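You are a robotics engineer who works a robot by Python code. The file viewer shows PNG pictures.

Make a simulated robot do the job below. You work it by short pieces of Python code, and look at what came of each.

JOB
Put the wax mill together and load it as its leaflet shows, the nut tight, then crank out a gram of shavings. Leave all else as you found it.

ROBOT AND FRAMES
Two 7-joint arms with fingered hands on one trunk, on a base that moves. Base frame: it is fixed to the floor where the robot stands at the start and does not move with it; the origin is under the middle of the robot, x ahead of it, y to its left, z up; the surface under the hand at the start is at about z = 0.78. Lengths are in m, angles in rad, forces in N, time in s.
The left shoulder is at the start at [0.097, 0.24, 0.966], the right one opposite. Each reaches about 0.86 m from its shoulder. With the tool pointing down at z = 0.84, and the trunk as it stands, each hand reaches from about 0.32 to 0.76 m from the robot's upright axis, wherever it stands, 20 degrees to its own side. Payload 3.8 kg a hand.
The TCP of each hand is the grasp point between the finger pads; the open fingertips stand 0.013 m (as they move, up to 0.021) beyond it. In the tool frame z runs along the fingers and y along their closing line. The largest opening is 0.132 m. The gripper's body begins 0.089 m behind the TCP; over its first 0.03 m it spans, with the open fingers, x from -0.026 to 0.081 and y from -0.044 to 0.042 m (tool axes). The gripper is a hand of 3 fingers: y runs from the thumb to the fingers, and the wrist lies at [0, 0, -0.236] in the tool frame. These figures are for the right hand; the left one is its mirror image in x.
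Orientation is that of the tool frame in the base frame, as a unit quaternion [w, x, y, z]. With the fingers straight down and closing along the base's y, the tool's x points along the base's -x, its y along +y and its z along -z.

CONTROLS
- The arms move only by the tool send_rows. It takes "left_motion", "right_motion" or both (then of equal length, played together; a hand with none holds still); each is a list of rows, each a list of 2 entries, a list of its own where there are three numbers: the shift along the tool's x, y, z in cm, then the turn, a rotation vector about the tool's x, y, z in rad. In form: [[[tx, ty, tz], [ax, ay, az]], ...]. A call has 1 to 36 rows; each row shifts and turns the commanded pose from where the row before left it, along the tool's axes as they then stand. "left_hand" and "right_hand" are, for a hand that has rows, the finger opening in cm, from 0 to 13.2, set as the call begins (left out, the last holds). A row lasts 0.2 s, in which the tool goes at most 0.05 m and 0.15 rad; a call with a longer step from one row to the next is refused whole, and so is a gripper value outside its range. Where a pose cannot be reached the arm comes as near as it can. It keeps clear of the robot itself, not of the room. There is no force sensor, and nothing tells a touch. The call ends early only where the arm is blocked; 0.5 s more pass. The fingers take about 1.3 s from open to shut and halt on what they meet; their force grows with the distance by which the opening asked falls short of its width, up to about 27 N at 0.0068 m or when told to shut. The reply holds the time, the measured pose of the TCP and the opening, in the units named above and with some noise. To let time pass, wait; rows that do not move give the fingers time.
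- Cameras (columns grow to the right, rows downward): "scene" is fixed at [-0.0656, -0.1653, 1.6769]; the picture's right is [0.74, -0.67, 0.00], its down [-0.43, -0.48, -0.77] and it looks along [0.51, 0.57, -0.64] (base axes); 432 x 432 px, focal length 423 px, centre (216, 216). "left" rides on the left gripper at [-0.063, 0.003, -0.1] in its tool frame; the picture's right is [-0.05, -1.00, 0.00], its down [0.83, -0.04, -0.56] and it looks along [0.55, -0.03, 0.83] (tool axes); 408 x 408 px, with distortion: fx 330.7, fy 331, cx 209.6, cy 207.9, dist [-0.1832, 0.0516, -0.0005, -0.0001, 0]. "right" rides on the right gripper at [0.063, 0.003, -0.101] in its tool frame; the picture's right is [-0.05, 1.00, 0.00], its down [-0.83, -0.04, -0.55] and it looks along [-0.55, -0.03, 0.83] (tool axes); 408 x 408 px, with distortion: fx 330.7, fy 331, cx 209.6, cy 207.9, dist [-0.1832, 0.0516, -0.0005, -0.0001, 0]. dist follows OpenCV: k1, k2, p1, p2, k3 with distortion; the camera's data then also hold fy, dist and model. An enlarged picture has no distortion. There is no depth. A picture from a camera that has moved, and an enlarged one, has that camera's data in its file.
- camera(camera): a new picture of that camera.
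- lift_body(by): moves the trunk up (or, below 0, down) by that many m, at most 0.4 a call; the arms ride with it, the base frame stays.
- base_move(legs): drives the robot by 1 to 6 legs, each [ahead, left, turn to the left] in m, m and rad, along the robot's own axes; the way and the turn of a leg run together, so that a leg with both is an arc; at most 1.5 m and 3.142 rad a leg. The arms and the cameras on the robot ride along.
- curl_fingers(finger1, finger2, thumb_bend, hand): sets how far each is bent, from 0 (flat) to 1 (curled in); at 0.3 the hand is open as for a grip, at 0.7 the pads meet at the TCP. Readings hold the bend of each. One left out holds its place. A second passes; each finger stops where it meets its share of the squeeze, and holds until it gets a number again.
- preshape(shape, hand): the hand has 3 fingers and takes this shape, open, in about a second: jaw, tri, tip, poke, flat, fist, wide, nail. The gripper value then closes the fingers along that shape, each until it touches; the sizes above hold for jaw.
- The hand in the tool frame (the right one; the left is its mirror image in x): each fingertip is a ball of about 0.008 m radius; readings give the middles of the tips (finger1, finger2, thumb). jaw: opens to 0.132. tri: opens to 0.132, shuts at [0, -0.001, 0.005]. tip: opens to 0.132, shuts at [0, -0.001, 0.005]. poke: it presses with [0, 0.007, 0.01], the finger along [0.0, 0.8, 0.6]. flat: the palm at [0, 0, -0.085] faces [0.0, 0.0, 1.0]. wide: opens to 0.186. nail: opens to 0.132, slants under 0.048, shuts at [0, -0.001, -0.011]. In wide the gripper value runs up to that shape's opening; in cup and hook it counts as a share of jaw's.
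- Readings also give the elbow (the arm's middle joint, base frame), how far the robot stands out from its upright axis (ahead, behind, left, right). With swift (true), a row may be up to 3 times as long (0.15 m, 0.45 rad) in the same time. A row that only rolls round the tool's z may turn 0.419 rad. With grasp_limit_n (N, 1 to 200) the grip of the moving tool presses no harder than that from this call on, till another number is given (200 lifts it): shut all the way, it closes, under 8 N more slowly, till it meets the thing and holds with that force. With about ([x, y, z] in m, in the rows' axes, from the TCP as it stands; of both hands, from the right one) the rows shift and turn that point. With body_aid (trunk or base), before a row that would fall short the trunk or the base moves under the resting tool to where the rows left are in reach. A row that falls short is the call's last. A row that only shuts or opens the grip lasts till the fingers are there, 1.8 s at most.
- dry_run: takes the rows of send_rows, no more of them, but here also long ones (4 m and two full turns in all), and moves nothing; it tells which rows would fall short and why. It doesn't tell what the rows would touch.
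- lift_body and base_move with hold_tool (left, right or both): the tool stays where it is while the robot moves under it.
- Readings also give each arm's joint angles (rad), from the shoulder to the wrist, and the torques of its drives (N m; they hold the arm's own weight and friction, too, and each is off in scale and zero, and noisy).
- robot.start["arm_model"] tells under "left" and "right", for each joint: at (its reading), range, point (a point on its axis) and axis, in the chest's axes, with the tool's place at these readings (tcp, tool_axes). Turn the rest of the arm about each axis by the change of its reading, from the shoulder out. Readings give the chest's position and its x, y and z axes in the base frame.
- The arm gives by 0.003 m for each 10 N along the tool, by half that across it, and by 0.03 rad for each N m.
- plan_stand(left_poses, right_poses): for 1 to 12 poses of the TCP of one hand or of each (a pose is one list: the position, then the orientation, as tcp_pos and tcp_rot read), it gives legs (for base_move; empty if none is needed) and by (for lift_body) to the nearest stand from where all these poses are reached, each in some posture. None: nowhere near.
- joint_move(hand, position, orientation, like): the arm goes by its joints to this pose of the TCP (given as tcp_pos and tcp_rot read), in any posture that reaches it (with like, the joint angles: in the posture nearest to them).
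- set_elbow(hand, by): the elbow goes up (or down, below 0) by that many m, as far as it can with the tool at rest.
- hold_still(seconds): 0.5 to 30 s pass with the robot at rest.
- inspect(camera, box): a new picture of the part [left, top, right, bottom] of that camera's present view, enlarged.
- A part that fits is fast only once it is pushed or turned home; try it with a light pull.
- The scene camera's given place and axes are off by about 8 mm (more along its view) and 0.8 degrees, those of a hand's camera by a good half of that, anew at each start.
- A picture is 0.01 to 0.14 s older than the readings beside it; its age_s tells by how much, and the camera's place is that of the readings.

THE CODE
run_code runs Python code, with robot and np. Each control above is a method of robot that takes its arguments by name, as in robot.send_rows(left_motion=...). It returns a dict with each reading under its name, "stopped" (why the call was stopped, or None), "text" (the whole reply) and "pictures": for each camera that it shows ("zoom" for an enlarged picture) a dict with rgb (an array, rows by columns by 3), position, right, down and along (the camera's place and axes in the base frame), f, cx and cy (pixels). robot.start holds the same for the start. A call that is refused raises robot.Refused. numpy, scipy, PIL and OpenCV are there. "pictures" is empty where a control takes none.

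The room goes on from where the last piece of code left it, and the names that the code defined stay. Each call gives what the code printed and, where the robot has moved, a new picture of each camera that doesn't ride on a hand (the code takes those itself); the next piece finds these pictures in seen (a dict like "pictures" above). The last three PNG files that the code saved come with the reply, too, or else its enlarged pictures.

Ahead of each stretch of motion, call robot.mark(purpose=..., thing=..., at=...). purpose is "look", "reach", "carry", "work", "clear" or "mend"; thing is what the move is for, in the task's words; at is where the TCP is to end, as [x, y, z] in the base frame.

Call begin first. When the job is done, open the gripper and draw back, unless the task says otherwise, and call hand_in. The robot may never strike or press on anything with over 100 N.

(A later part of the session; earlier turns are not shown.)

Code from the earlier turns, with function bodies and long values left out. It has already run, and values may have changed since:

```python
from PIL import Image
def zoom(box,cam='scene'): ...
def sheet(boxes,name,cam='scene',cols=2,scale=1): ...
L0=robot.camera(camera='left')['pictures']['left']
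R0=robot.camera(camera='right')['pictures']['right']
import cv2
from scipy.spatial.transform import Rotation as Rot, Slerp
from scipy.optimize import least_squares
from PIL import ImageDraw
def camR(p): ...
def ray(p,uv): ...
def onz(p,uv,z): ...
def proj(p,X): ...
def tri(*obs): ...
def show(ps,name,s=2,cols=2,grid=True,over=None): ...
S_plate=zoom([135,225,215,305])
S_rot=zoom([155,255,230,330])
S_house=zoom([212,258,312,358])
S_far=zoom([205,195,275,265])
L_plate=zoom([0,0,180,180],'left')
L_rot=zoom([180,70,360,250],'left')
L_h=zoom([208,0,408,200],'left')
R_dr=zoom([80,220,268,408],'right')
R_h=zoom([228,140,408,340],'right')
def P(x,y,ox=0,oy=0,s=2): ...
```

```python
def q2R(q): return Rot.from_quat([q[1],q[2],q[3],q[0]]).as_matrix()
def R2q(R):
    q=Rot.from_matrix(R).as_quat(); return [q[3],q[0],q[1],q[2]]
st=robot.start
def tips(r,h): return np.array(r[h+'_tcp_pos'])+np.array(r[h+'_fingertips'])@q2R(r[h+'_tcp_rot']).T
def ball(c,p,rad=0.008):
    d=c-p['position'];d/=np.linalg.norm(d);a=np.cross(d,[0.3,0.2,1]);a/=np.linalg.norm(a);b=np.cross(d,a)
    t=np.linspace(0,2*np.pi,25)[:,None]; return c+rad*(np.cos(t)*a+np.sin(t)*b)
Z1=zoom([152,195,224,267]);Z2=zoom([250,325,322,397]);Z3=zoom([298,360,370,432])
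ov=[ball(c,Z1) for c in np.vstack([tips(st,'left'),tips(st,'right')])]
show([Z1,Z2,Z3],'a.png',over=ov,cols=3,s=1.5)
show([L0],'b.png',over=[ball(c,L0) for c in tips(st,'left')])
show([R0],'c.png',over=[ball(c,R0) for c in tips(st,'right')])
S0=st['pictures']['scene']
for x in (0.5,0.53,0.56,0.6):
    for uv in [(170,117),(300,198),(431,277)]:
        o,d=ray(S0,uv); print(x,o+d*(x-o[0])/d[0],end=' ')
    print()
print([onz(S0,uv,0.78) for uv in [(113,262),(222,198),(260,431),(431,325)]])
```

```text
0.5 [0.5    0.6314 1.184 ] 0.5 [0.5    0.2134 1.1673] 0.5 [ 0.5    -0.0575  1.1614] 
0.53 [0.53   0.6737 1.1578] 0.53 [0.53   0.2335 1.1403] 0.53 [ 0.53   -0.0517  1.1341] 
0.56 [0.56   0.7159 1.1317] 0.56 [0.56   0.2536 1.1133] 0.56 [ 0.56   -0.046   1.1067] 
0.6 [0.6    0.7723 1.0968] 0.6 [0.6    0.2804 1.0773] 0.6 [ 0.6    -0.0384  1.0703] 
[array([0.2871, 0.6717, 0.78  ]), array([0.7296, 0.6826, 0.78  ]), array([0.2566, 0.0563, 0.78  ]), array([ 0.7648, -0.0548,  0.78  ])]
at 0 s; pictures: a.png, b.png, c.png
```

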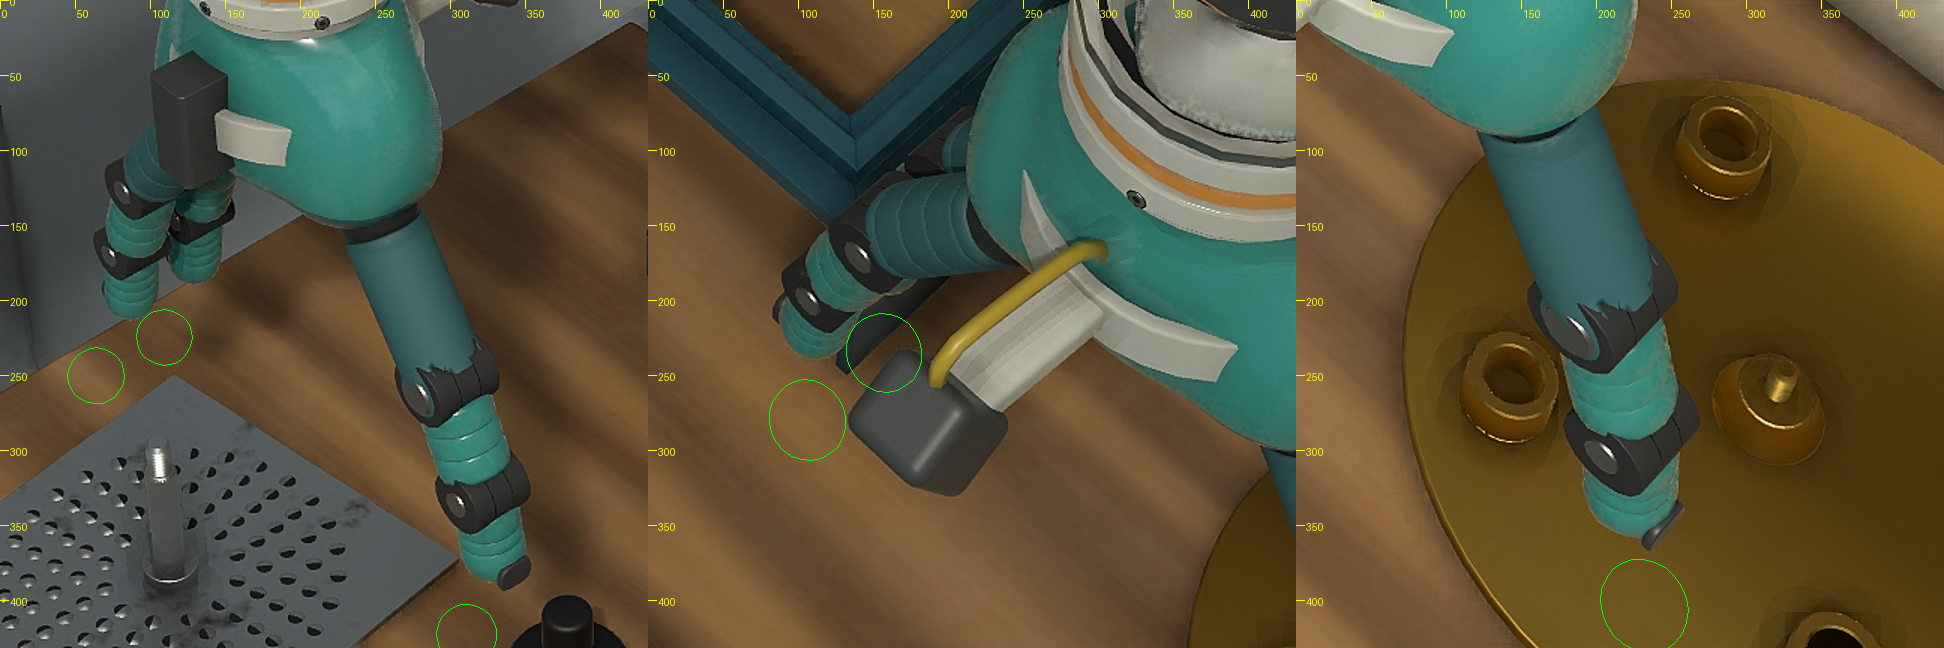

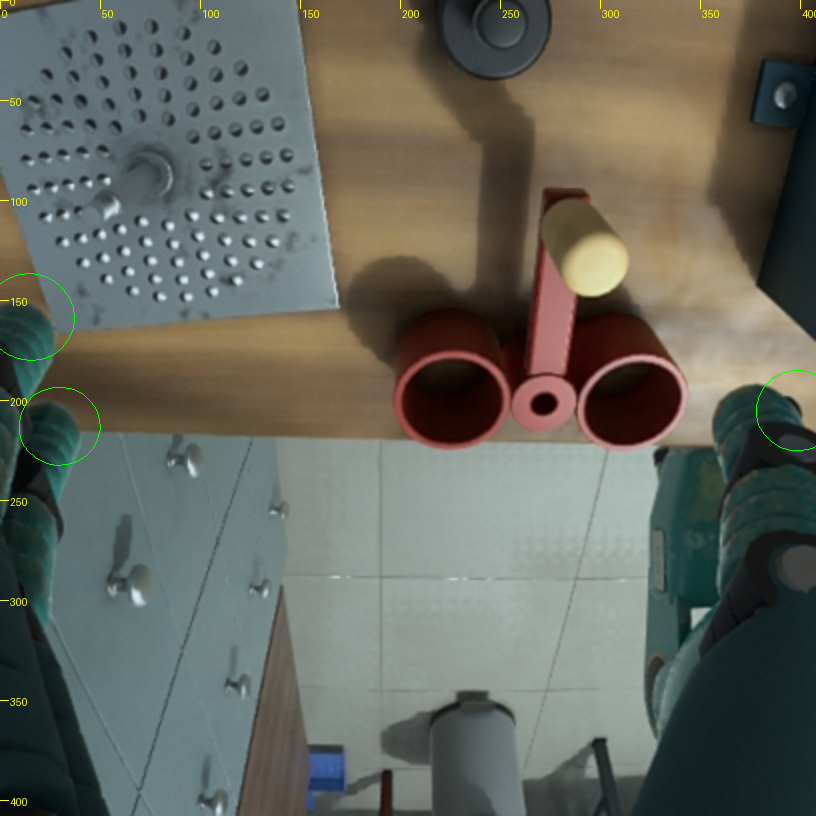

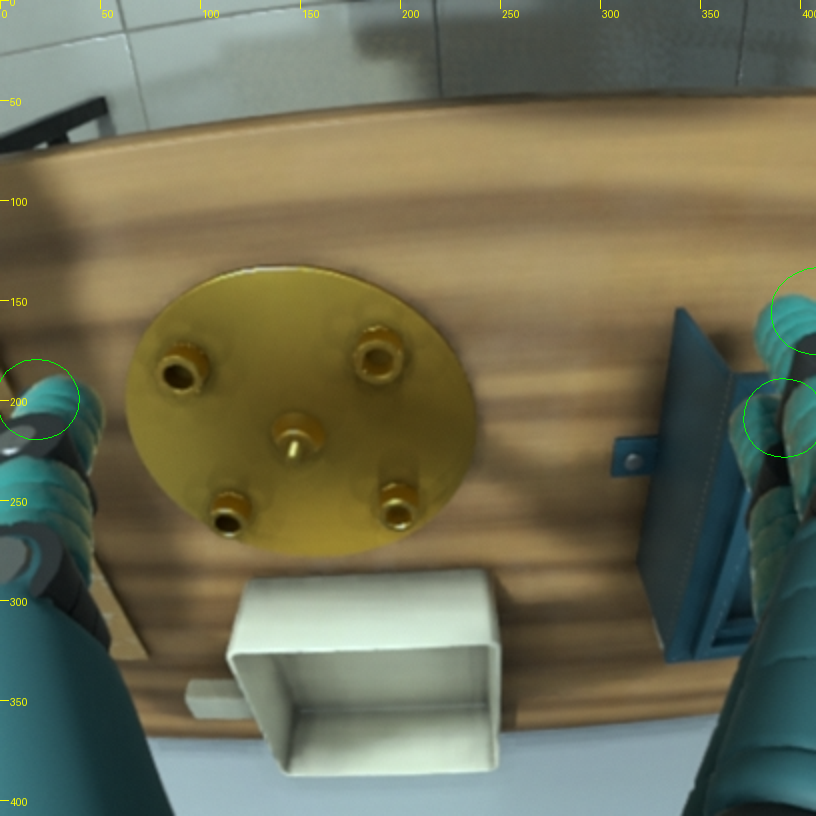

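```python
Zs1=zoom([300,130,390,220]);Zs2=zoom([150,80,230,160]);Zs3=zoom([342,230,432,320]);Zs4=zoom([100,220,180,300])
show([Zs1,Zs2,Zs3,Zs4],'a.png')
Lf=zoom([0,140,100,240],'left');Lt=zoom([318,170,408,260],'left');Rf=zoom([318,135,408,225],'right');Rt=zoom([0,165,90,255],'right')
show([Lf,Lt],'b.png',over=[ball(c,L0) for c in tips(st,'left')])
show([Rf,Rt],'c.png',over=[ball(c,R0) for c in tips(st,'right')])
```

```text
at 0 s; pictures: a.png, b.png, c.png
```

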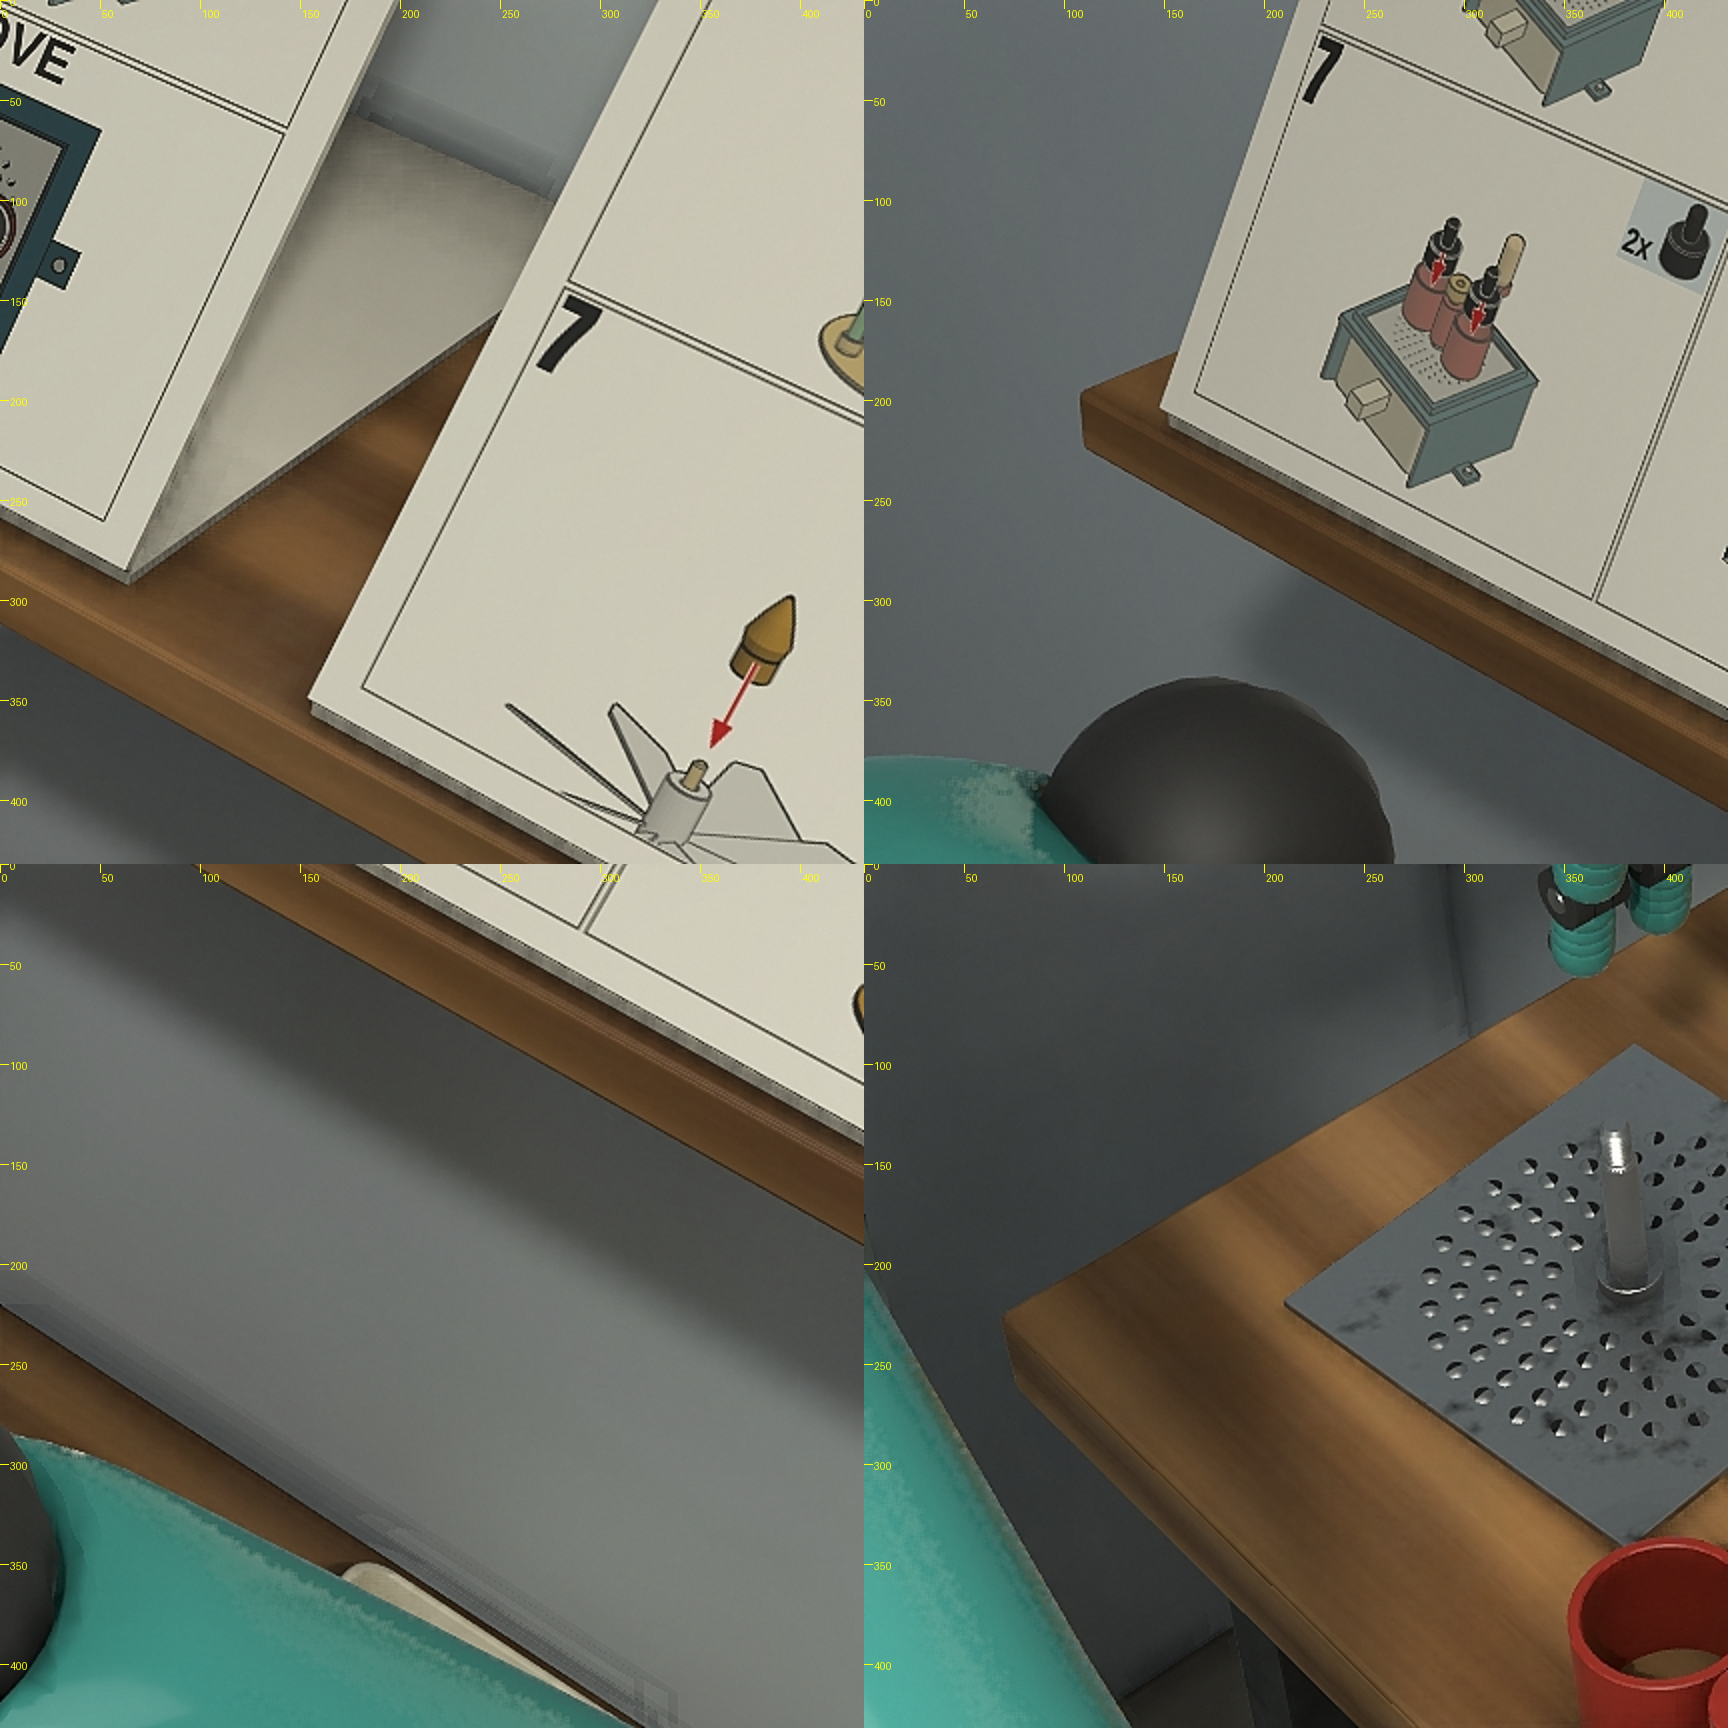

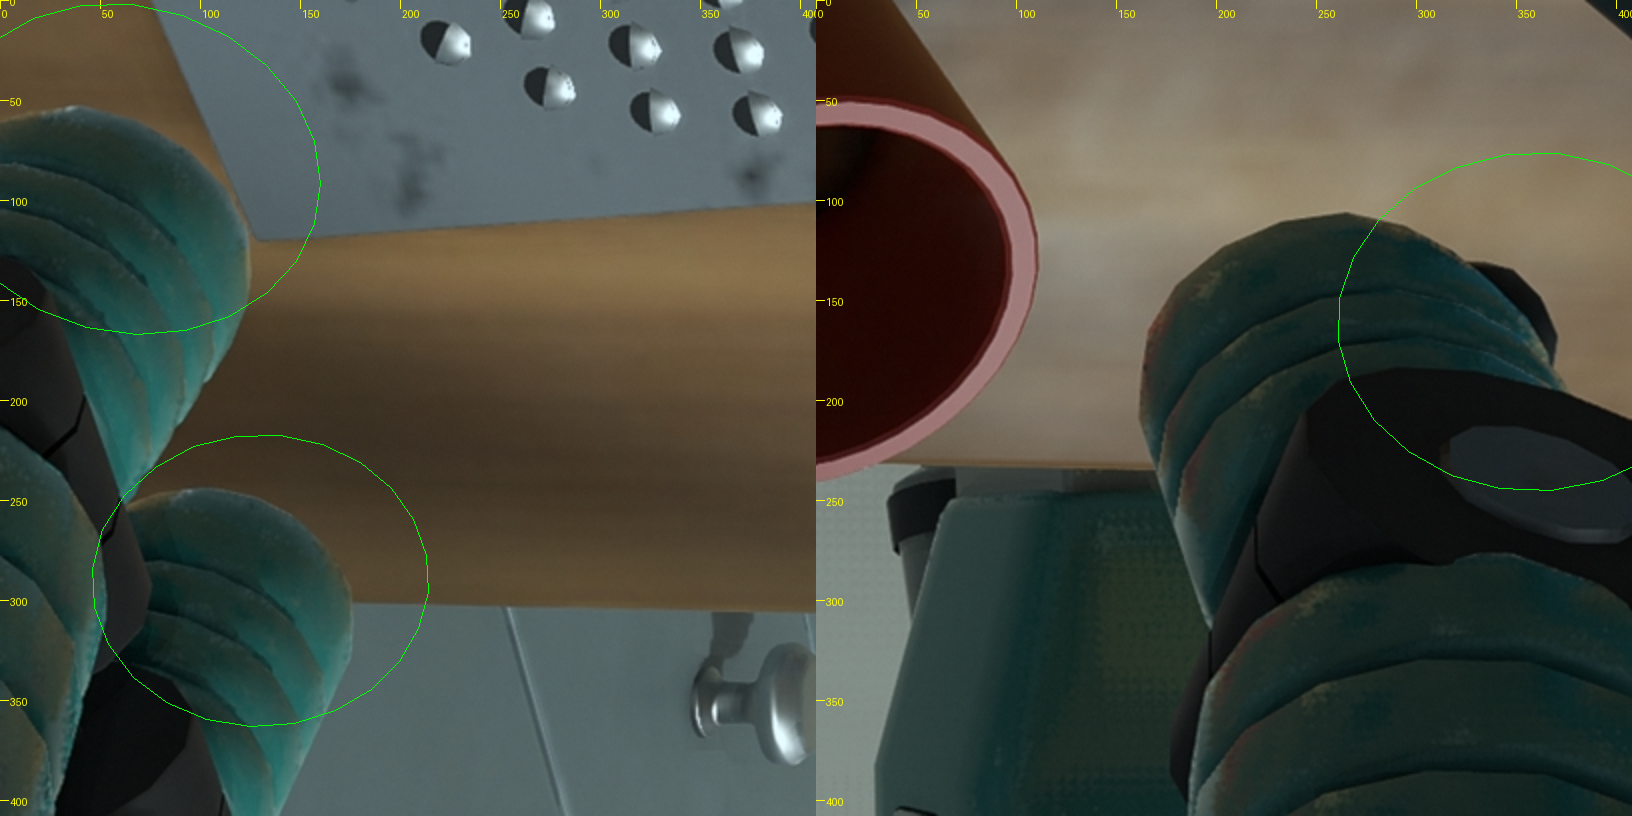

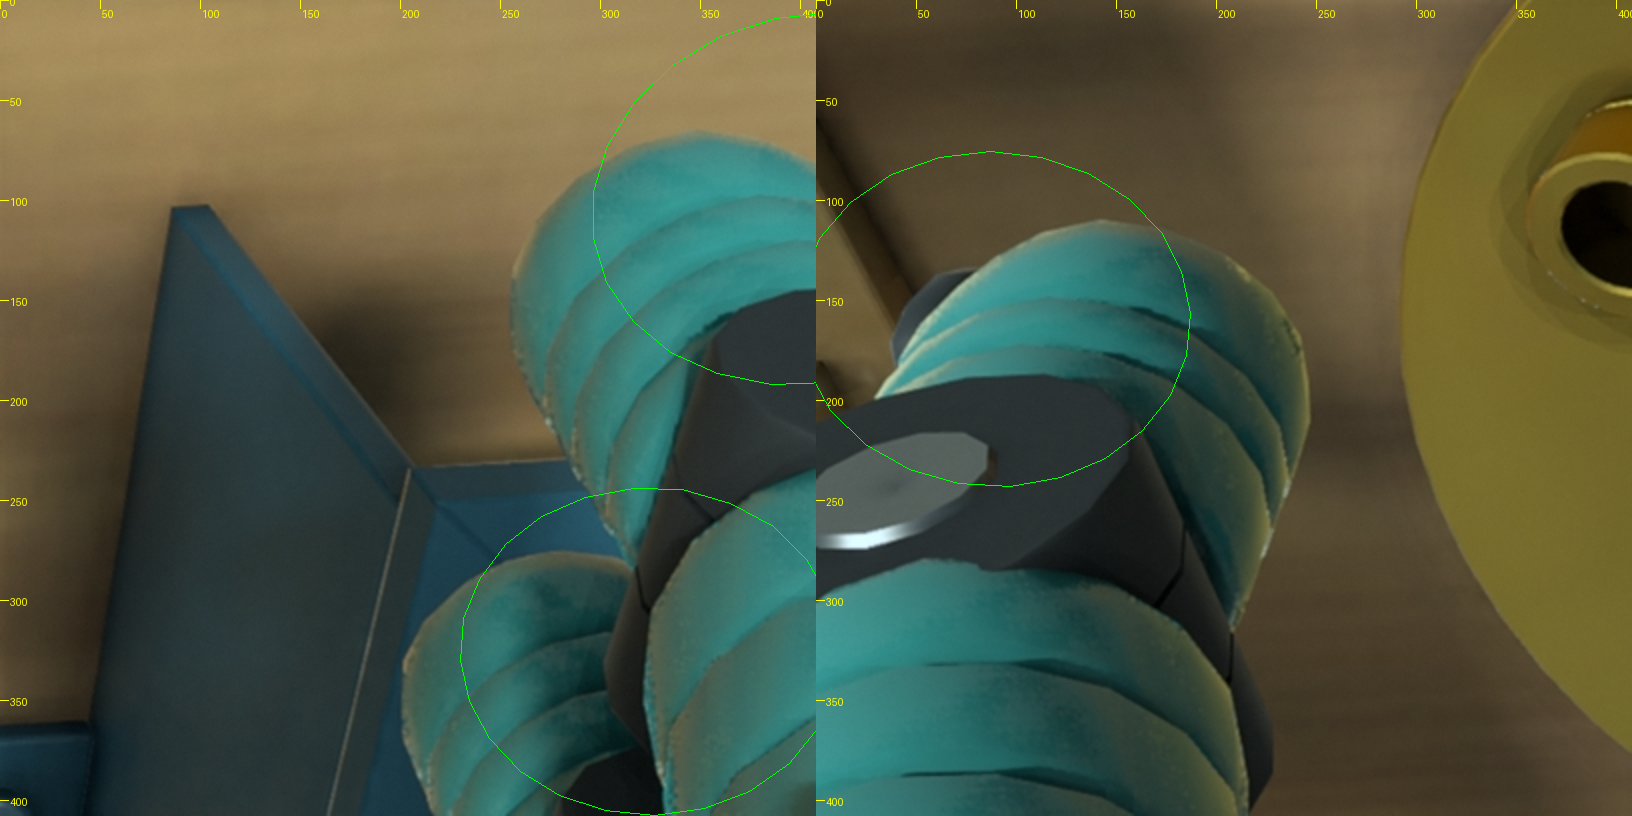

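```python
for p in (S_plate,S_rot,S_house,S_far,Z1,Z2,Z3,Zs1,Zs2,Zs3,Zs4,S0): p['cam']='scene'
for p in (L0,L_plate,L_rot,L_h,Lf,Lt): p['cam']='left'
for p in (R0,R_dr,R_h,Rf,Rt): p['cam']='right'
CAL={'scene':np.zeros(6),'left':np.zeros(6),'right':np.zeros(6)}
def C(p,cal=None):
    c=(cal or CAL)[p['cam']]; R=camR(p); q=dict(p)
    R2=R@Rot.from_rotvec(c[:3]).as_matrix()
    q['position']=np.array(p['position'])+R@c[3:]; q['right'],q['down'],q['along']=R2.T; return q
OBS=[]  # (name,pic,uv,sigma px)
def ob(n,p,uv,s=1.0): OBS.append((n,p,uv,s))
ob('pl_nr',S_plate,P(387,625),2);ob('pl_nr',L_plate,P(1638,714,864))
ob('pl_nl',S_plate,P(42,384));ob('pl_nl',L_plate,P(1058,755,864))
ob('pl_fl',S_plate,P(392,126));ob('pl_fr',S_plate,P(736,345),1.5)
ob('post0',S_plate,P(373,209),2);ob('post0',L_plate,P(1126,512,864))
ob('hub0',S_rot,P(328,488));ob('hub0',L_rot,P(1260,603,864))
ob('cupL0',S_rot,P(221,395));ob('cupL0',L_rot,P(1064,596,864))
ob('cupR0',S_rot,P(440,589));ob('cupR0',L_rot,P(1457,600,864))
ob('knob0',S_rot,P(570,188),2);ob('knob0',L_rot,P(1378,304,864),3)
ob('w1',S_rot,P(691,91),2);ob('w1',L_h,P(165,960,0,864),2)
ob('hfootL',S_house,P(81,548));ob('hfootL',L_h,P(638,1464,0,864))
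ob('htopL',S_house,P(72,412));ob('htopL',L_h,P(792,1617,0,864))
ob('htopBL',S_house,P(478,100))
ob('hfootR',Rf,P(172,208));ob('hfootR',Z2,P(836,366,648,0,1.5),2)
ob('htopR',Rf,P(410,468));ob('htopBR',R_h,P(1314,759,864),1.5);ob('hfootBR',R_h,P(1244,552,864))
ob('screwL',L_h,P(726,1078,0,864));ob('screwR',R_h,P(1236,359,864))
ob('c1',Z3,P(1728,132,1296,0,1.5));ob('c1',R_dr,P(1387,1010,864,864))
ob('c2',Z3,P(1513,366,1296,0,1.5));ob('c2',R0,P(379,356),0.5)
ob('cpin',Z3,P(1783,370,1296,0,1.5),1.5);ob('cpin',R_dr,P(1180,902,864,864),1.5)
FIX={'lf1':tips(st,'left')[0],'lf2':tips(st,'left')[1],'lt':tips(st,'left')[2],'rf1':tips(st,'right')[0],'rt':tips(st,'right')[2]}
ob('lf1',Z1,P(196,258,0,0,1.5),4);ob('lf2',Z1,P(130,294,0,0,1.5),4);ob('lt',Z1,P(492,555,0,0,1.5),4)
ob('rf1',Z2,P(816,325,648,0,1.5),4);ob('rt',Z3,P(1630,500,1296,0,1.5),4)
X0={}
def cons(X,e):
    zt=e['zt'];r=[(zt-0.78)/0.01]
    for n in ('hfootL','hfootR','hfootBR'): r.append((X[n][2]-zt)/0.0003)
    for n in ('pl_nr','pl_nl','pl_fl','pl_fr'): r.append((X[n][2]-zt-e['pt'])/0.0003)
    r.append((e['pt']-0.002)/0.001)
    a,b,c,d=[X[n] for n in ('pl_nr','pl_nl','pl_fl','pl_fr')]
    r+=list((a+c-b-d)[:2]/0.0003); v=b-a;w=d-a; r+=[(v[1]-w[0])/0.0005,(v[0]+w[1])/0.0005]
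    r+=list((X['post0']-(a+c)/2)[:2]/0.0005)
    for n in ('htopL','htopBL','htopR','htopBR'): r.append((X[n][2]-zt-e['hh'])/0.0003)
    a,b,c,d=[X[n] for n in ('htopR','htopL','htopBL','htopBR')]
    r+=list((a+c-b-d)[:2]/0.0003); v=b-a;w=d-a; r+=[(v@w)/0.18/0.0003]
    r+=list((X['hfootL']-b)[:2]/0.0007)+list((X['hfootR']-a)[:2]/0.0007)+list((X['hfootBR']-d)[:2]/0.0007)
    r+=[(X['cupL0'][2]-X['cupR0'][2])/0.0003,(X['c1'][2]-X['c2'][2])/0.0005,(X['screwL'][2]-X['screwR'][2])/0.0003,(X['screwL'][2]-zt-0.006)/0.003]
    r+=list(((X['screwL']+X['screwR'])/2-(a+c)/2)[:2]/np.array([0.005,0.0005]))
    return r
EX={'zt':0.78,'pt':0.002,'hh':0.06}
CONS=[cons]
def BA(verbose=True):
    global CAL,EX
    names=sorted({o[0] for o in OBS}-set(FIX))
    for n in names:
        if n not in X0:
            os_=[(C(o[1]),o[2]) for o in OBS if o[0]==n]
            X0[n]=tri(*os_)[0] if len({tuple(np.round(o[0]['position'],2)) for o in os_})>1 else onz(*os_[0],0.8)
    ek=list(EX)
    x0=np.r_[CAL['scene'],CAL['left'],CAL['right'],[EX[k] for k in ek],np.concatenate([X0[n] for n in names])]
    pics={id(o[1]):o[1] for o in OBS}; RR={k:camR(p) for k,p in pics.items()}
    nrm=[]
    for n,p,uv,s in OBS:
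        o,d=ray(p,uv); c=d@RR[id(p)]; nrm.append(c[:2]/c[2])
    def un(x):
        cal={'scene':x[:6],'left':x[6:12],'right':x[12:18]}; e=dict(zip(ek,x[18:18+len(ek)]))
        X=dict(zip(names,x[18+len(ek):].reshape(-1,3))); X.update(FIX); return cal,e,X
    def f(x):
        cal,e,X=un(x); dR={k:Rot.from_rotvec(v[:3]).as_matrix() for k,v in cal.items()}; r=[]
        for (n,p,uv,s),m in zip(OBS,nrm):
            R=RR[id(p)];k=p['cam']; c=((X[n]-p['position'])@R-cal[k][3:])@dR[k]
            sg=np.hypot(s/p['f'],0.0003 if k=='scene' else 0.0012)
            r+=list((c[:2]/c[2]-m)/sg)
        r+=list(cal['scene']/np.array([.012,.012,.012,.007,.007,.012]))
        for k in ('left','right'): r+=list(cal[k]/np.array([.007,.007,.007,.004,.004,.006]))
        for c in CONS: r+=list(c(X,e))
        return np.array(r)
    s=least_squares(f,x0,x_scale=0.001,loss='soft_l1',f_scale=2.5)
    CAL,EX,X=un(s.x); X0.update({n:X[n] for n in names})
    sd=np.sqrt(np.diag(np.linalg.pinv(s.jac.T@s.jac)))
    if verbose:
        print('cost',s.cost,len(s.fun),len(s.x))
        for i,k in enumerate(CAL): print(k,CAL[k],'sd',sd[6*i:6*i+6])
        print({k:(round(EX[k],4),round(sd[18+i],4)) for i,k in enumerate(ek)})
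        for i,o in enumerate(OBS):
            if np.abs(s.fun[2*i:2*i+2]).max()>2.5: print('  bad',o[0],o[1]['cam'],s.fun[2*i:2*i+2])
    return {n:sd[18+len(ek)+3*i:18+len(ek)+3*i+3] for i,n in enumerate(names)}
sd=BA()
for n in X0: print(n,X0[n],sd[n])
zt=EX['zt']
print('table',onz(C(Zs4),P(1003,1316,864,864),zt),onz(C(S_far),(106,15),zt),onz(C(Zs3),P(0,1305,0,864),zt),onz(C(Zs3),P(640,1727,0,864),zt))
print([onz(C(R0),P(*q),zt) for q in [(200,127),(800,90),(200,737),(700,717)]],[onz(C(L0),P(*q),zt) for q in [(100,432),(700,446)]])
```

```text
cost 41.53709320996721 134 87
scene [-0.0152 -0.012  -0.0059  0.0051  0.0048 -0.0088] sd [0.0042 0.0041 0.0037 0.0043 0.0044 0.0028]
left [-0.0016  0.0088 -0.0025  0.0034 -0.0067 -0.0052] sd [0.0056 0.005  0.0036 0.0028 0.0035 0.0017]
right [ 0.007  -0.0007 -0.0044  0.0021  0.0036 -0.0105] sd [0.0055 0.0055 0.0045 0.0022 0.0019 0.0037]
{'zt': (np.float64(0.7793), np.float64(0.0039)), 'pt': (np.float64(0.0022), np.float64(0.0009)), 'hh': (np.float64(0.0668), np.float64(0.0009))}
  bad hfootR right [-0.4307 -2.538 ]
  bad htopBR right [ 0.1032 -2.9215]
  bad c2 right [0.4837 3.1919]
c1 [ 0.4592 -0.0064  0.8016] [0.0038 0.0015 0.0056]
c2 [ 0.372  -0.0083  0.8017] [0.0031 0.0014 0.0056]
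cpin [ 0.4156 -0.0513  0.8095] [0.0035 0.0014 0.0056]
cupL0 [0.3133 0.425  0.8176] [0.0019 0.0027 0.0037]
cupR0 [0.3165 0.351  0.8176] [0.0019 0.0024 0.0037]
hfootBR [0.5272 0.1291 0.7792] [0.0032 0.0019 0.0039]
hfootL [0.3563 0.2913 0.7793] [0.0021 0.0022 0.0039]
hfootR [0.362  0.1248 0.7795] [0.0022 0.0017 0.0039]
htopBL [0.5229 0.2965 0.8461] [0.0029 0.0022 0.0036]
htopBR [0.528  0.1291 0.8463] [0.0032 0.0019 0.0036]
htopL [0.354  0.2914 0.8461] [0.002  0.0021 0.0036]
htopR [0.3592 0.1239 0.8459] [0.0022 0.0017 0.0036]
hub0 [0.3146 0.3881 0.8187] [0.0019 0.0025 0.0037]
knob0 [0.3883 0.3912 0.8597] [0.0022 0.0025 0.0036]
pl_fl [0.4469 0.6205 0.7815] [0.0026 0.0037 0.0039]
pl_fr [0.4645 0.4908 0.7815] [0.0026 0.0031 0.0039]
pl_nl [0.3172 0.6031 0.7814] [0.0021 0.0037 0.0039]
pl_nr [0.3347 0.4734 0.7816] [0.0021 0.003  0.0039]
post0 [0.3908 0.5469 0.8394] [0.0023 0.0033 0.0038]
screwL [0.4373 0.3063 0.7853] [0.0024 0.0027 0.0047]
screwR [0.4448 0.1141 0.7853] [0.0035 0.0021 0.0047]
w1 [0.4505 0.4214 0.8223] [0.0025 0.0027 0.0039]
table [0.2587 0.65   0.7793] [0.6943 0.6618 0.7793] [0.7086 0.18   0.7793] [ 0.7137 -0.019   0.7793]
[array([ 0.2753, -0.0735,  0.7793]), array([0.268 , 0.1652, 0.7793]), array([ 0.7113, -0.1822,  0.7793]), array([0.7038, 0.2091, 0.7793])] [array([0.2617, 0.5954, 0.7793]), array([0.2696, 0.293 , 0.7793])]
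at 0 s; pictures: none, as the robot has not moved
```

```python
def onx(p,uv,x):
    o,d=ray(p,uv); return o+d*(x-o[0])/d[0]
b=[onx(C(Zs1),P(*q),0.705) for q in [(360,112),(552,197)]];print('back',b)
zs=b[0][2]-0.004
print('front',onz(C(Zs1),P(0,570),zs),onz(C(Zs2),P(1081,393,864),zs))
xf=onz(C(Zs1),P(0,570),zs)[0]
print('under',onx(C(Zs1),P(0,622),xf),onx(C(Zs2),P(1086,447,864),xf-0.008))
for z in (0.825,0.83,0.835):
    print(z,'dr',[onz(C(R_dr),P(*q,864,864),z) for q in [(1036,1295),(1592,1266),(1594,1547),(1145,1565)]])
print([onz(C(R_dr),P(*q,864,864),zt) for q in [(1085,1142),(1570,1117)]])
for z in (0.80,0.81,0.82):
    print(z,'handle',[onz(C(R_dr),P(*q,864,864),z) for q in [(957,1360),(943,1401),(967,1444),(1070,1398)]])
print('nut',onz(C(S_house),P(773,231),zt+0.016))
print('w2',onz(C(S_far),(201/1.3,(727-562)/1.3),zt+0.043),'slug1',onz(C(S_far),(393/1.3,(1013-562)/1.3),zt+0.02))
print('slug2 edge',onz(C(R_h),P(1293,700,864),zt+0.02))
Rh2=zoom([75,315,143,383],'right');Rh2['cam']='right'
Rw=zoom([0,160,130,370],'right');Rw['cam']='right'
Sd=zoom([335,320,425,410]);Sd['cam']='scene'
show([Rh2,Rw,Sd],'a.png',cols=3,s=1.5)
```

```text
back [array([0.705 , 0.2791, 1.1657]), array([0.705 , 0.2251, 1.1672])]
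front [0.5042 0.2216 1.1617] [0.4935 0.6421 1.1617]
under [0.5042 0.2195 1.1491] [0.4962 0.6458 1.1451]
0.825 dr [array([ 0.5379, -0.1072,  0.825 ]), array([0.5323, 0.0449, 0.825 ]), array([0.6769, 0.0485, 0.825 ]), array([ 0.682 , -0.1017,  0.825 ])]
0.83 dr [array([ 0.5312, -0.1044,  0.83  ]), array([0.5257, 0.0442, 0.83  ]), array([0.6671, 0.0478, 0.83  ]), array([ 0.672 , -0.0991,  0.83  ])]
0.835 dr [array([ 0.5245, -0.1017,  0.835 ]), array([0.5191, 0.0436, 0.835 ]), array([0.6572, 0.0471, 0.835 ]), array([ 0.6621, -0.0964,  0.835 ])]
[array([ 0.5277, -0.102 ,  0.7793]), array([0.5237, 0.0429, 0.7793])]
0.8 handle [array([ 0.6029, -0.1534,  0.8   ]), array([ 0.6248, -0.1636,  0.8   ]), array([ 0.6498, -0.1618,  0.8   ]), array([ 0.625 , -0.1215,  0.8   ])]
0.81 handle [array([ 0.5882, -0.1465,  0.81  ]), array([ 0.6092, -0.1563,  0.81  ]), array([ 0.6333, -0.1547,  0.81  ]), array([ 0.6094, -0.1159,  0.81  ])]
0.82 handle [array([ 0.5735, -0.1397,  0.82  ]), array([ 0.5937, -0.1491,  0.82  ]), array([ 0.6167, -0.1475,  0.82  ]), array([ 0.5938, -0.1104,  0.82  ])]
nut [0.588  0.2271 0.7953]
w2 [0.6157 0.5388 0.8223] slug1 [0.5788 0.3966 0.7993]
slug2 edge [0.57   0.1445 0.7993]
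at 0 s; pictures: a.png
```

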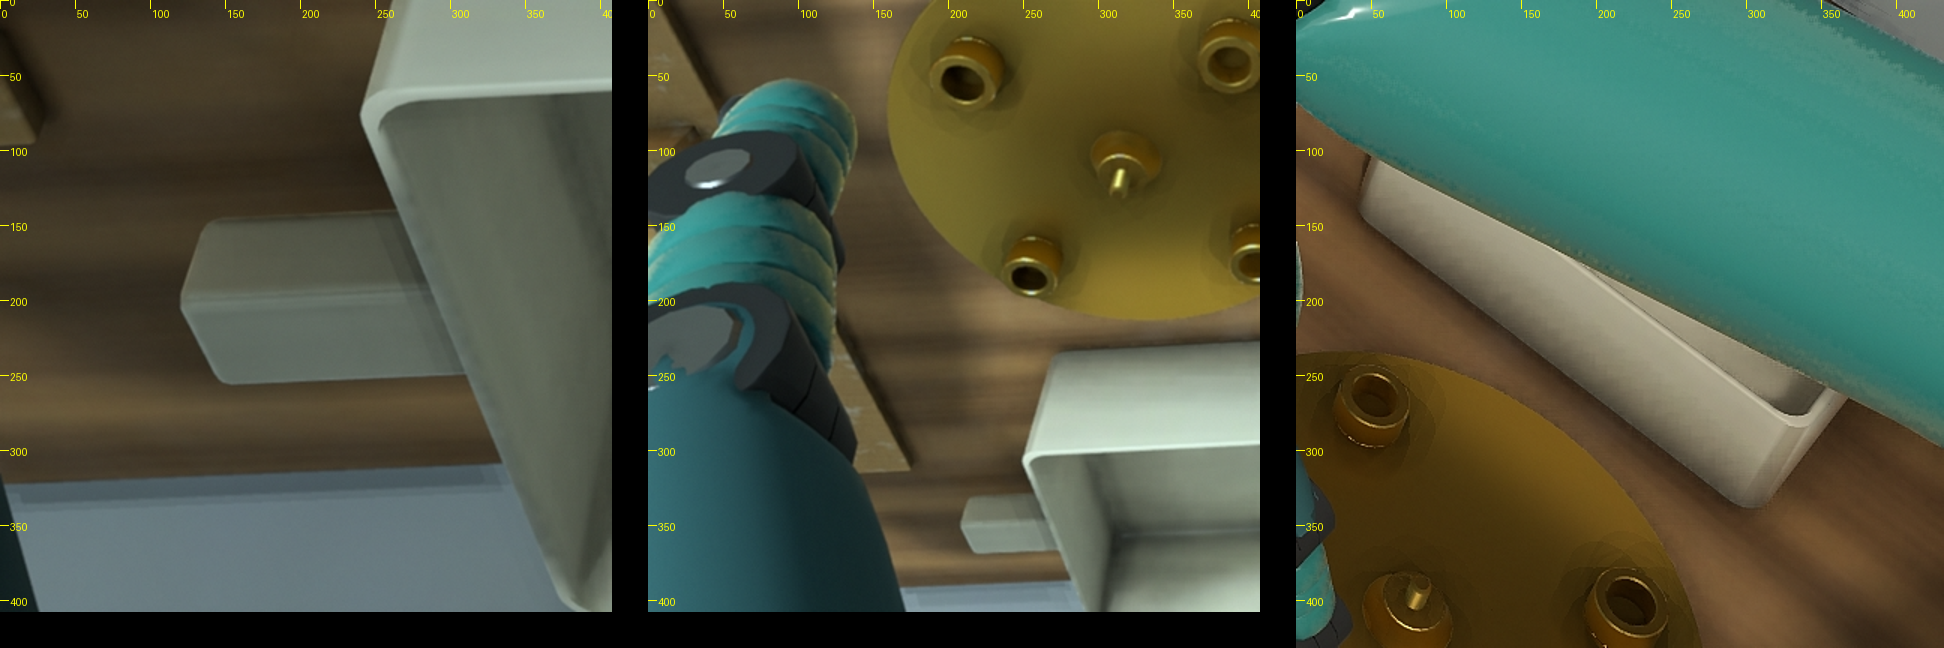

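```python
print('floor things',[onz(C(L0),uv,0) for uv in [(236,347),(300,372),(193,388),(163,385),(142,290),(120,405),(325,350),(330,228)]])
from scipy.interpolate import PchipInterpolator, CubicSpline
RD=np.array([[-1,0,0],[0,1,0],[0,0,-1.]])
def Rz(d): return Rot.from_euler('z',d,degrees=True).as_matrix()
def Rx(d): return Rot.from_euler('x',d,degrees=True).as_matrix()
def Ry(d): return Rot.from_euler('y',d,degrees=True).as_matrix()
def ori(yaw=0,tilt=0,lean=0):
    # yaw about world z; tilt about tool y (wrist toward tool +x when >0); lean about world y (wrist toward the robot when >0)
    return Ry(-lean)@Rz(yaw)@RD@Ry(-tilt)
LAST=dict(st)
def upd(r):
    for k,v in r.items():
        if k not in('pictures','text'): LAST[k]=v
    return r
def pose(h,r=None):
    r=r or LAST; return np.array(r[h+'_tcp_pos']),q2R(r[h+'_tcp_rot'])
def path(p0,R0_,wps,v=0.035,w=0.11,n=None,ease=True):
    Ps=np.array([p0]+[np.array(a[0],float) for a in wps]); Rs=[R0_]
    for a in wps: Rs.append(a[1] if len(a)>1 and a[1] is not None else Rs[-1])
    seg=[max(np.linalg.norm(Ps[i+1]-Ps[i])/v,Rot.from_matrix(Rs[i].T@Rs[i+1]).magnitude()/w,1e-3) for i in range(len(wps))]
    T=np.r_[0,np.cumsum(seg)]; fp=PchipInterpolator(T,Ps) if len(T)>2 else (lambda t:Ps[0]+np.outer(t/T[-1],Ps[1]-Ps[0]))
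    sl=Slerp(T,Rot.from_matrix(np.array(Rs)))
    N=n or max(1,int(np.ceil(T[-1]+(2 if ease else 0))))
    while True:
        wt=np.ones(N)
        if ease and N>=3: wt[0]=wt[-1]=0.45
        if ease and N>=6: wt[0]=wt[-1]=0.3; wt[1]=wt[-2]=0.7
        t=np.clip(np.cumsum(wt)/wt.sum()*T[-1],0,T[-1])
        out=list(zip(fp(t),sl(t).as_matrix())); rows=torows(p0,R0_,out)
        if n or (max(np.linalg.norm(r[0]) for r in rows)<4.9 and max(np.linalg.norm(r[1]) for r in rows)<0.148): return out
        N+=1
def torows(p,R,poses):
    rows=[]
    for q,Q in poses:
        rows.append([(R.T@(q-p)*100).tolist(),Rot.from_matrix(R.T@Q).as_rotvec().tolist()]); p,R=q,Q
    return rows
def brief(r,hs=('left','right')):
    print('t',r['time'],'stopped',r['stopped'])
    for h in hs:
        p,R=pose(h,r); print(' ',h,p,'z',R[:,2],'x',R[:,0],'w',r[h+'_grip_width'],'el',r[h+'_elbow'],'\n    q',r[h+'_joint angles'],'tau',r[h+'_joint torques'])
def go(h,wps,hand=None,dry=False,v=0.035,w=0.11,ease=True,**kw):
    p,R=pose(h); rows=torows(p,R,path(p,R,wps,v,w,ease=ease))
    a={h+'_motion':rows}
    if dry: r=robot.dry_run(**a); print(len(rows),r['text']); return r
    if hand is not None: a[h+'_hand']=hand
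    r=upd(robot.send_rows(**a,**kw)); brief(r,(h,)); return r
def snap(cam,box=None):
    r=robot.camera(camera=cam) if box is None else robot.inspect(camera=cam,box=[int(round(b)) for b in box])
    upd(r); p=r['pictures'][cam if box is None else 'zoom']; p['cam']=cam; return p
print(ori(0,30))
r=go('right',[([0.40,-0.11,0.90],ori(10,0)),([0.5,-0.13,0.87],ori(60,15)),([0.6,-0.14,0.86],ori(88,28)),([0.6,-0.125,0.81],ori(88,28))],dry=True)
print(r.keys())
Rin=ori(1.7,28)
print(robot.plan_stand(right_poses=[[0.185,0.2,0.81]+R2q(Rin),[0.34,0.205,0.81]+R2q(Rin)])['text'])
r=robot.camera(camera='right');print(r.keys()); print(r['text'])
```

```text
floor things [array([-1.1548,  0.2011,  0.    ]), array([-1.4376, -0.2341,  0.    ]), array([-1.6542,  0.4263,  0.    ]), array([-1.6287,  0.6209,  0.    ]), array([-0.7135,  0.6868,  0.    ]), array([-1.9837,  0.9468,  0.    ]), array([-1.1912, -0.3244,  0.    ]), array([-0.3114, -0.093 ,  0.    ])]
[[-0.866  0.     0.5  ]
 [ 0.     1.     0.   ]
 [-0.5    0.    -0.866]]
22 every row is in reach
right fingertips at the last pose, as now bent (base frame): [[0.526, -0.13, 0.8], [0.526, -0.109, 0.811], [0.675, -0.125, 0.806]]
dict_keys(['stopped', 'text', 'every row is in reach', 'right fingertips at the last pose, as now bent (base frame)', 'pictures'])
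legs: [[-0.075, 0.075, 0.0]]
by: 0.0
dict_keys(['stopped', 'text', 'taken', 'pictures'])
taken
at 0 s; pictures: scene
```

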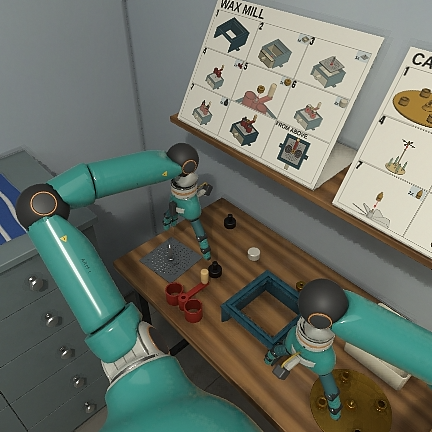

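```python
ps=[robot.camera(camera='right')['pictures']['right'] for i in range(8)]
print(np.array([np.r_[p['position'],p['along'],p['right']] for p in ps]))
robot.mark(purpose='reach',thing='drawer',at=[0.6,-0.125,0.81])
r=go('right',[([0.385,-0.10,0.92],ori(8,0))],hand=5.0)
print(r['text'])
R1=snap('right'); show([R1],'a.png')
```

```text
[[ 0.2418  0.0138  1.0372  0.556  -0.0288 -0.8307  0.0519  0.9987  0.0002]
 [ 0.2418  0.0138  1.0372  0.556  -0.0288 -0.8307  0.0519  0.9987  0.0002]
 [ 0.2418  0.0138  1.0372  0.556  -0.0288 -0.8307  0.0519  0.9987  0.0002]
 [ 0.2418  0.0138  1.0372  0.556  -0.0288 -0.8307  0.0519  0.9987  0.0002]
 [ 0.2418  0.0138  1.0372  0.556  -0.0288 -0.8307  0.0519  0.9987  0.0002]
 [ 0.2418  0.0138  1.0372  0.556  -0.0288 -0.8307  0.0519  0.9987  0.0002]
 [ 0.2418  0.0138  1.0372  0.556  -0.0288 -0.8307  0.0519  0.9987  0.0002]
 [ 0.2418  0.0138  1.0372  0.556  -0.0288 -0.8307  0.0519  0.9987  0.0002]]
t 1.7 stopped None
  right [ 0.3853 -0.0996  0.9199] z [ 0.0021 -0.0019 -1.    ] x [-0.9896 -0.1437 -0.0019] w 0.0539 el [0.3731, -0.3929, 1.0811] 
    q [2.309, 1.117, -1.058, 2.133, 2.03, -1.775, -0.094] tau [12.09, 1.67, 5.57, -3.27, -0.05, -0.05, 0.02]
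time: 1.7
left_tcp_pos: [0.3809, 0.4465, 0.9395]
left_tcp_rot: [0.0, 0.0, 1.0, 0.0]
left_grip_width: 0.1319
left_shape: jaw
left_bend: [0.3, 0.3, 0.3]
left_fingertips: [[-0.0123, 0.0733, 0.0051], [0.0121, 0.0734, 0.0051], [0.0001, -0.0747, 0.0042]]
left_joint angles: [1.119, 2.424, -0.492, 1.897, -0.845, 1.485, -1.382]
left_joint torques: [3.17, 8.42, 4.49, -4.55, -0.01, -0.08, -0.04]
left_elbow: [0.0844, 0.4779, 1.1799]
right_tcp_pos: [0.3853, -0.0996, 0.9199]
right_tcp_rot: [0.001, -0.072, 0.997, -0.001]
right_grip_width: 0.0539
right_shape: jaw
right_bend: [0.54, 0.54, 0.53]
right_fingertips: [[0.012, 0.0343, 0.0044], [-0.0117, 0.034, 0.0048], [0.0, -0.0381, 0.0048]]
right_joint angles: [2.309, 1.117, -1.058, 2.133, 2.03, -1.775, -0.094]
right_joint torques: [12.09, 1.67, 5.57, -3.27, -0.05, -0.05, 0.02]
right_elbow: [0.3731, -0.3929, 1.0811]
right joints allow a turn about the tool's z of: [3.316, -2.967]
trunk travel left (down, up): [-0.275, 0.207]
robot x, y, heading: [-0.0035, -0.0007, -0.001]
stands out: [0.469, 0.294, 0.554, 0.457]
chest position: [0.0593, -0.0, 0.9777]
chest axes: [[0.8297, 0.0, -0.5583], [0.0, 1.0, -0.0001], [0.5583, 0.0001, 0.8297]]
at 2 s; pictures: scene, a.png
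```

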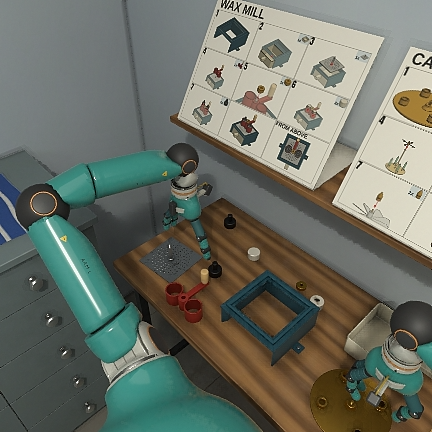

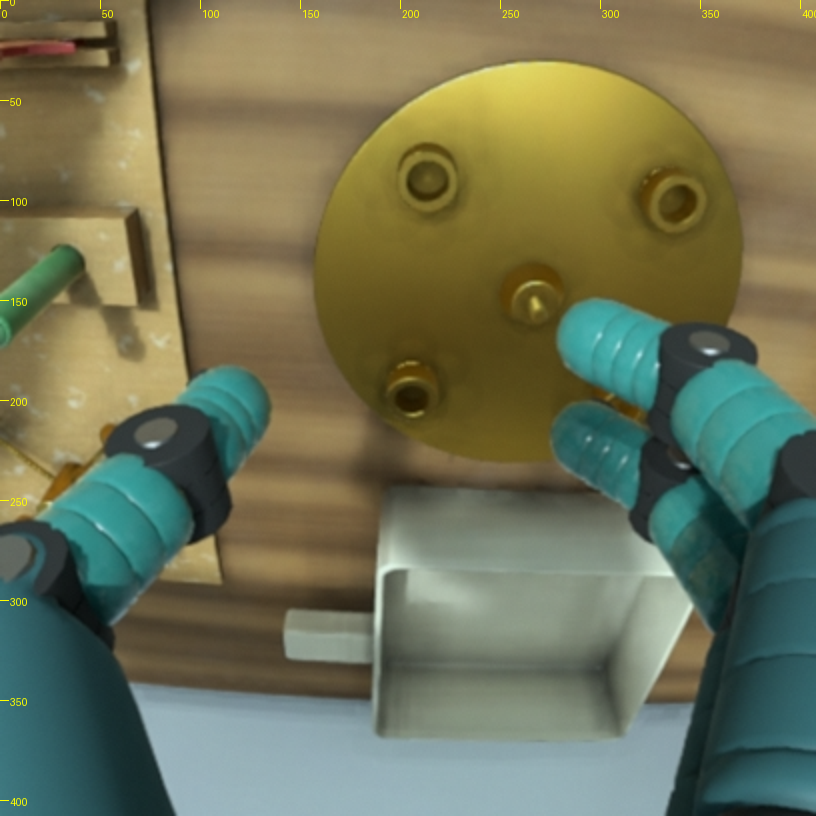

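```python
Sn=snap('scene',[275,262,347,334]); Sh=snap('scene',[215,262,325,372]); Sd1=snap('scene',[335,292,407,364]); Sc=snap('scene',[303,360,375,432])
show([Sn,Sh,Sd1,Sc],'a.png')
R1a=snap('right',[130,230,250,350]);R1b=snap('right',[180,230,358,408]);R1c=snap('right',[0,140,170,310]);R1d=snap('right',[170,40,370,240])
show([R1a,R1b,R1c,R1d],'b.png')
```

```text
at 2 s; pictures: a.png, b.png
```

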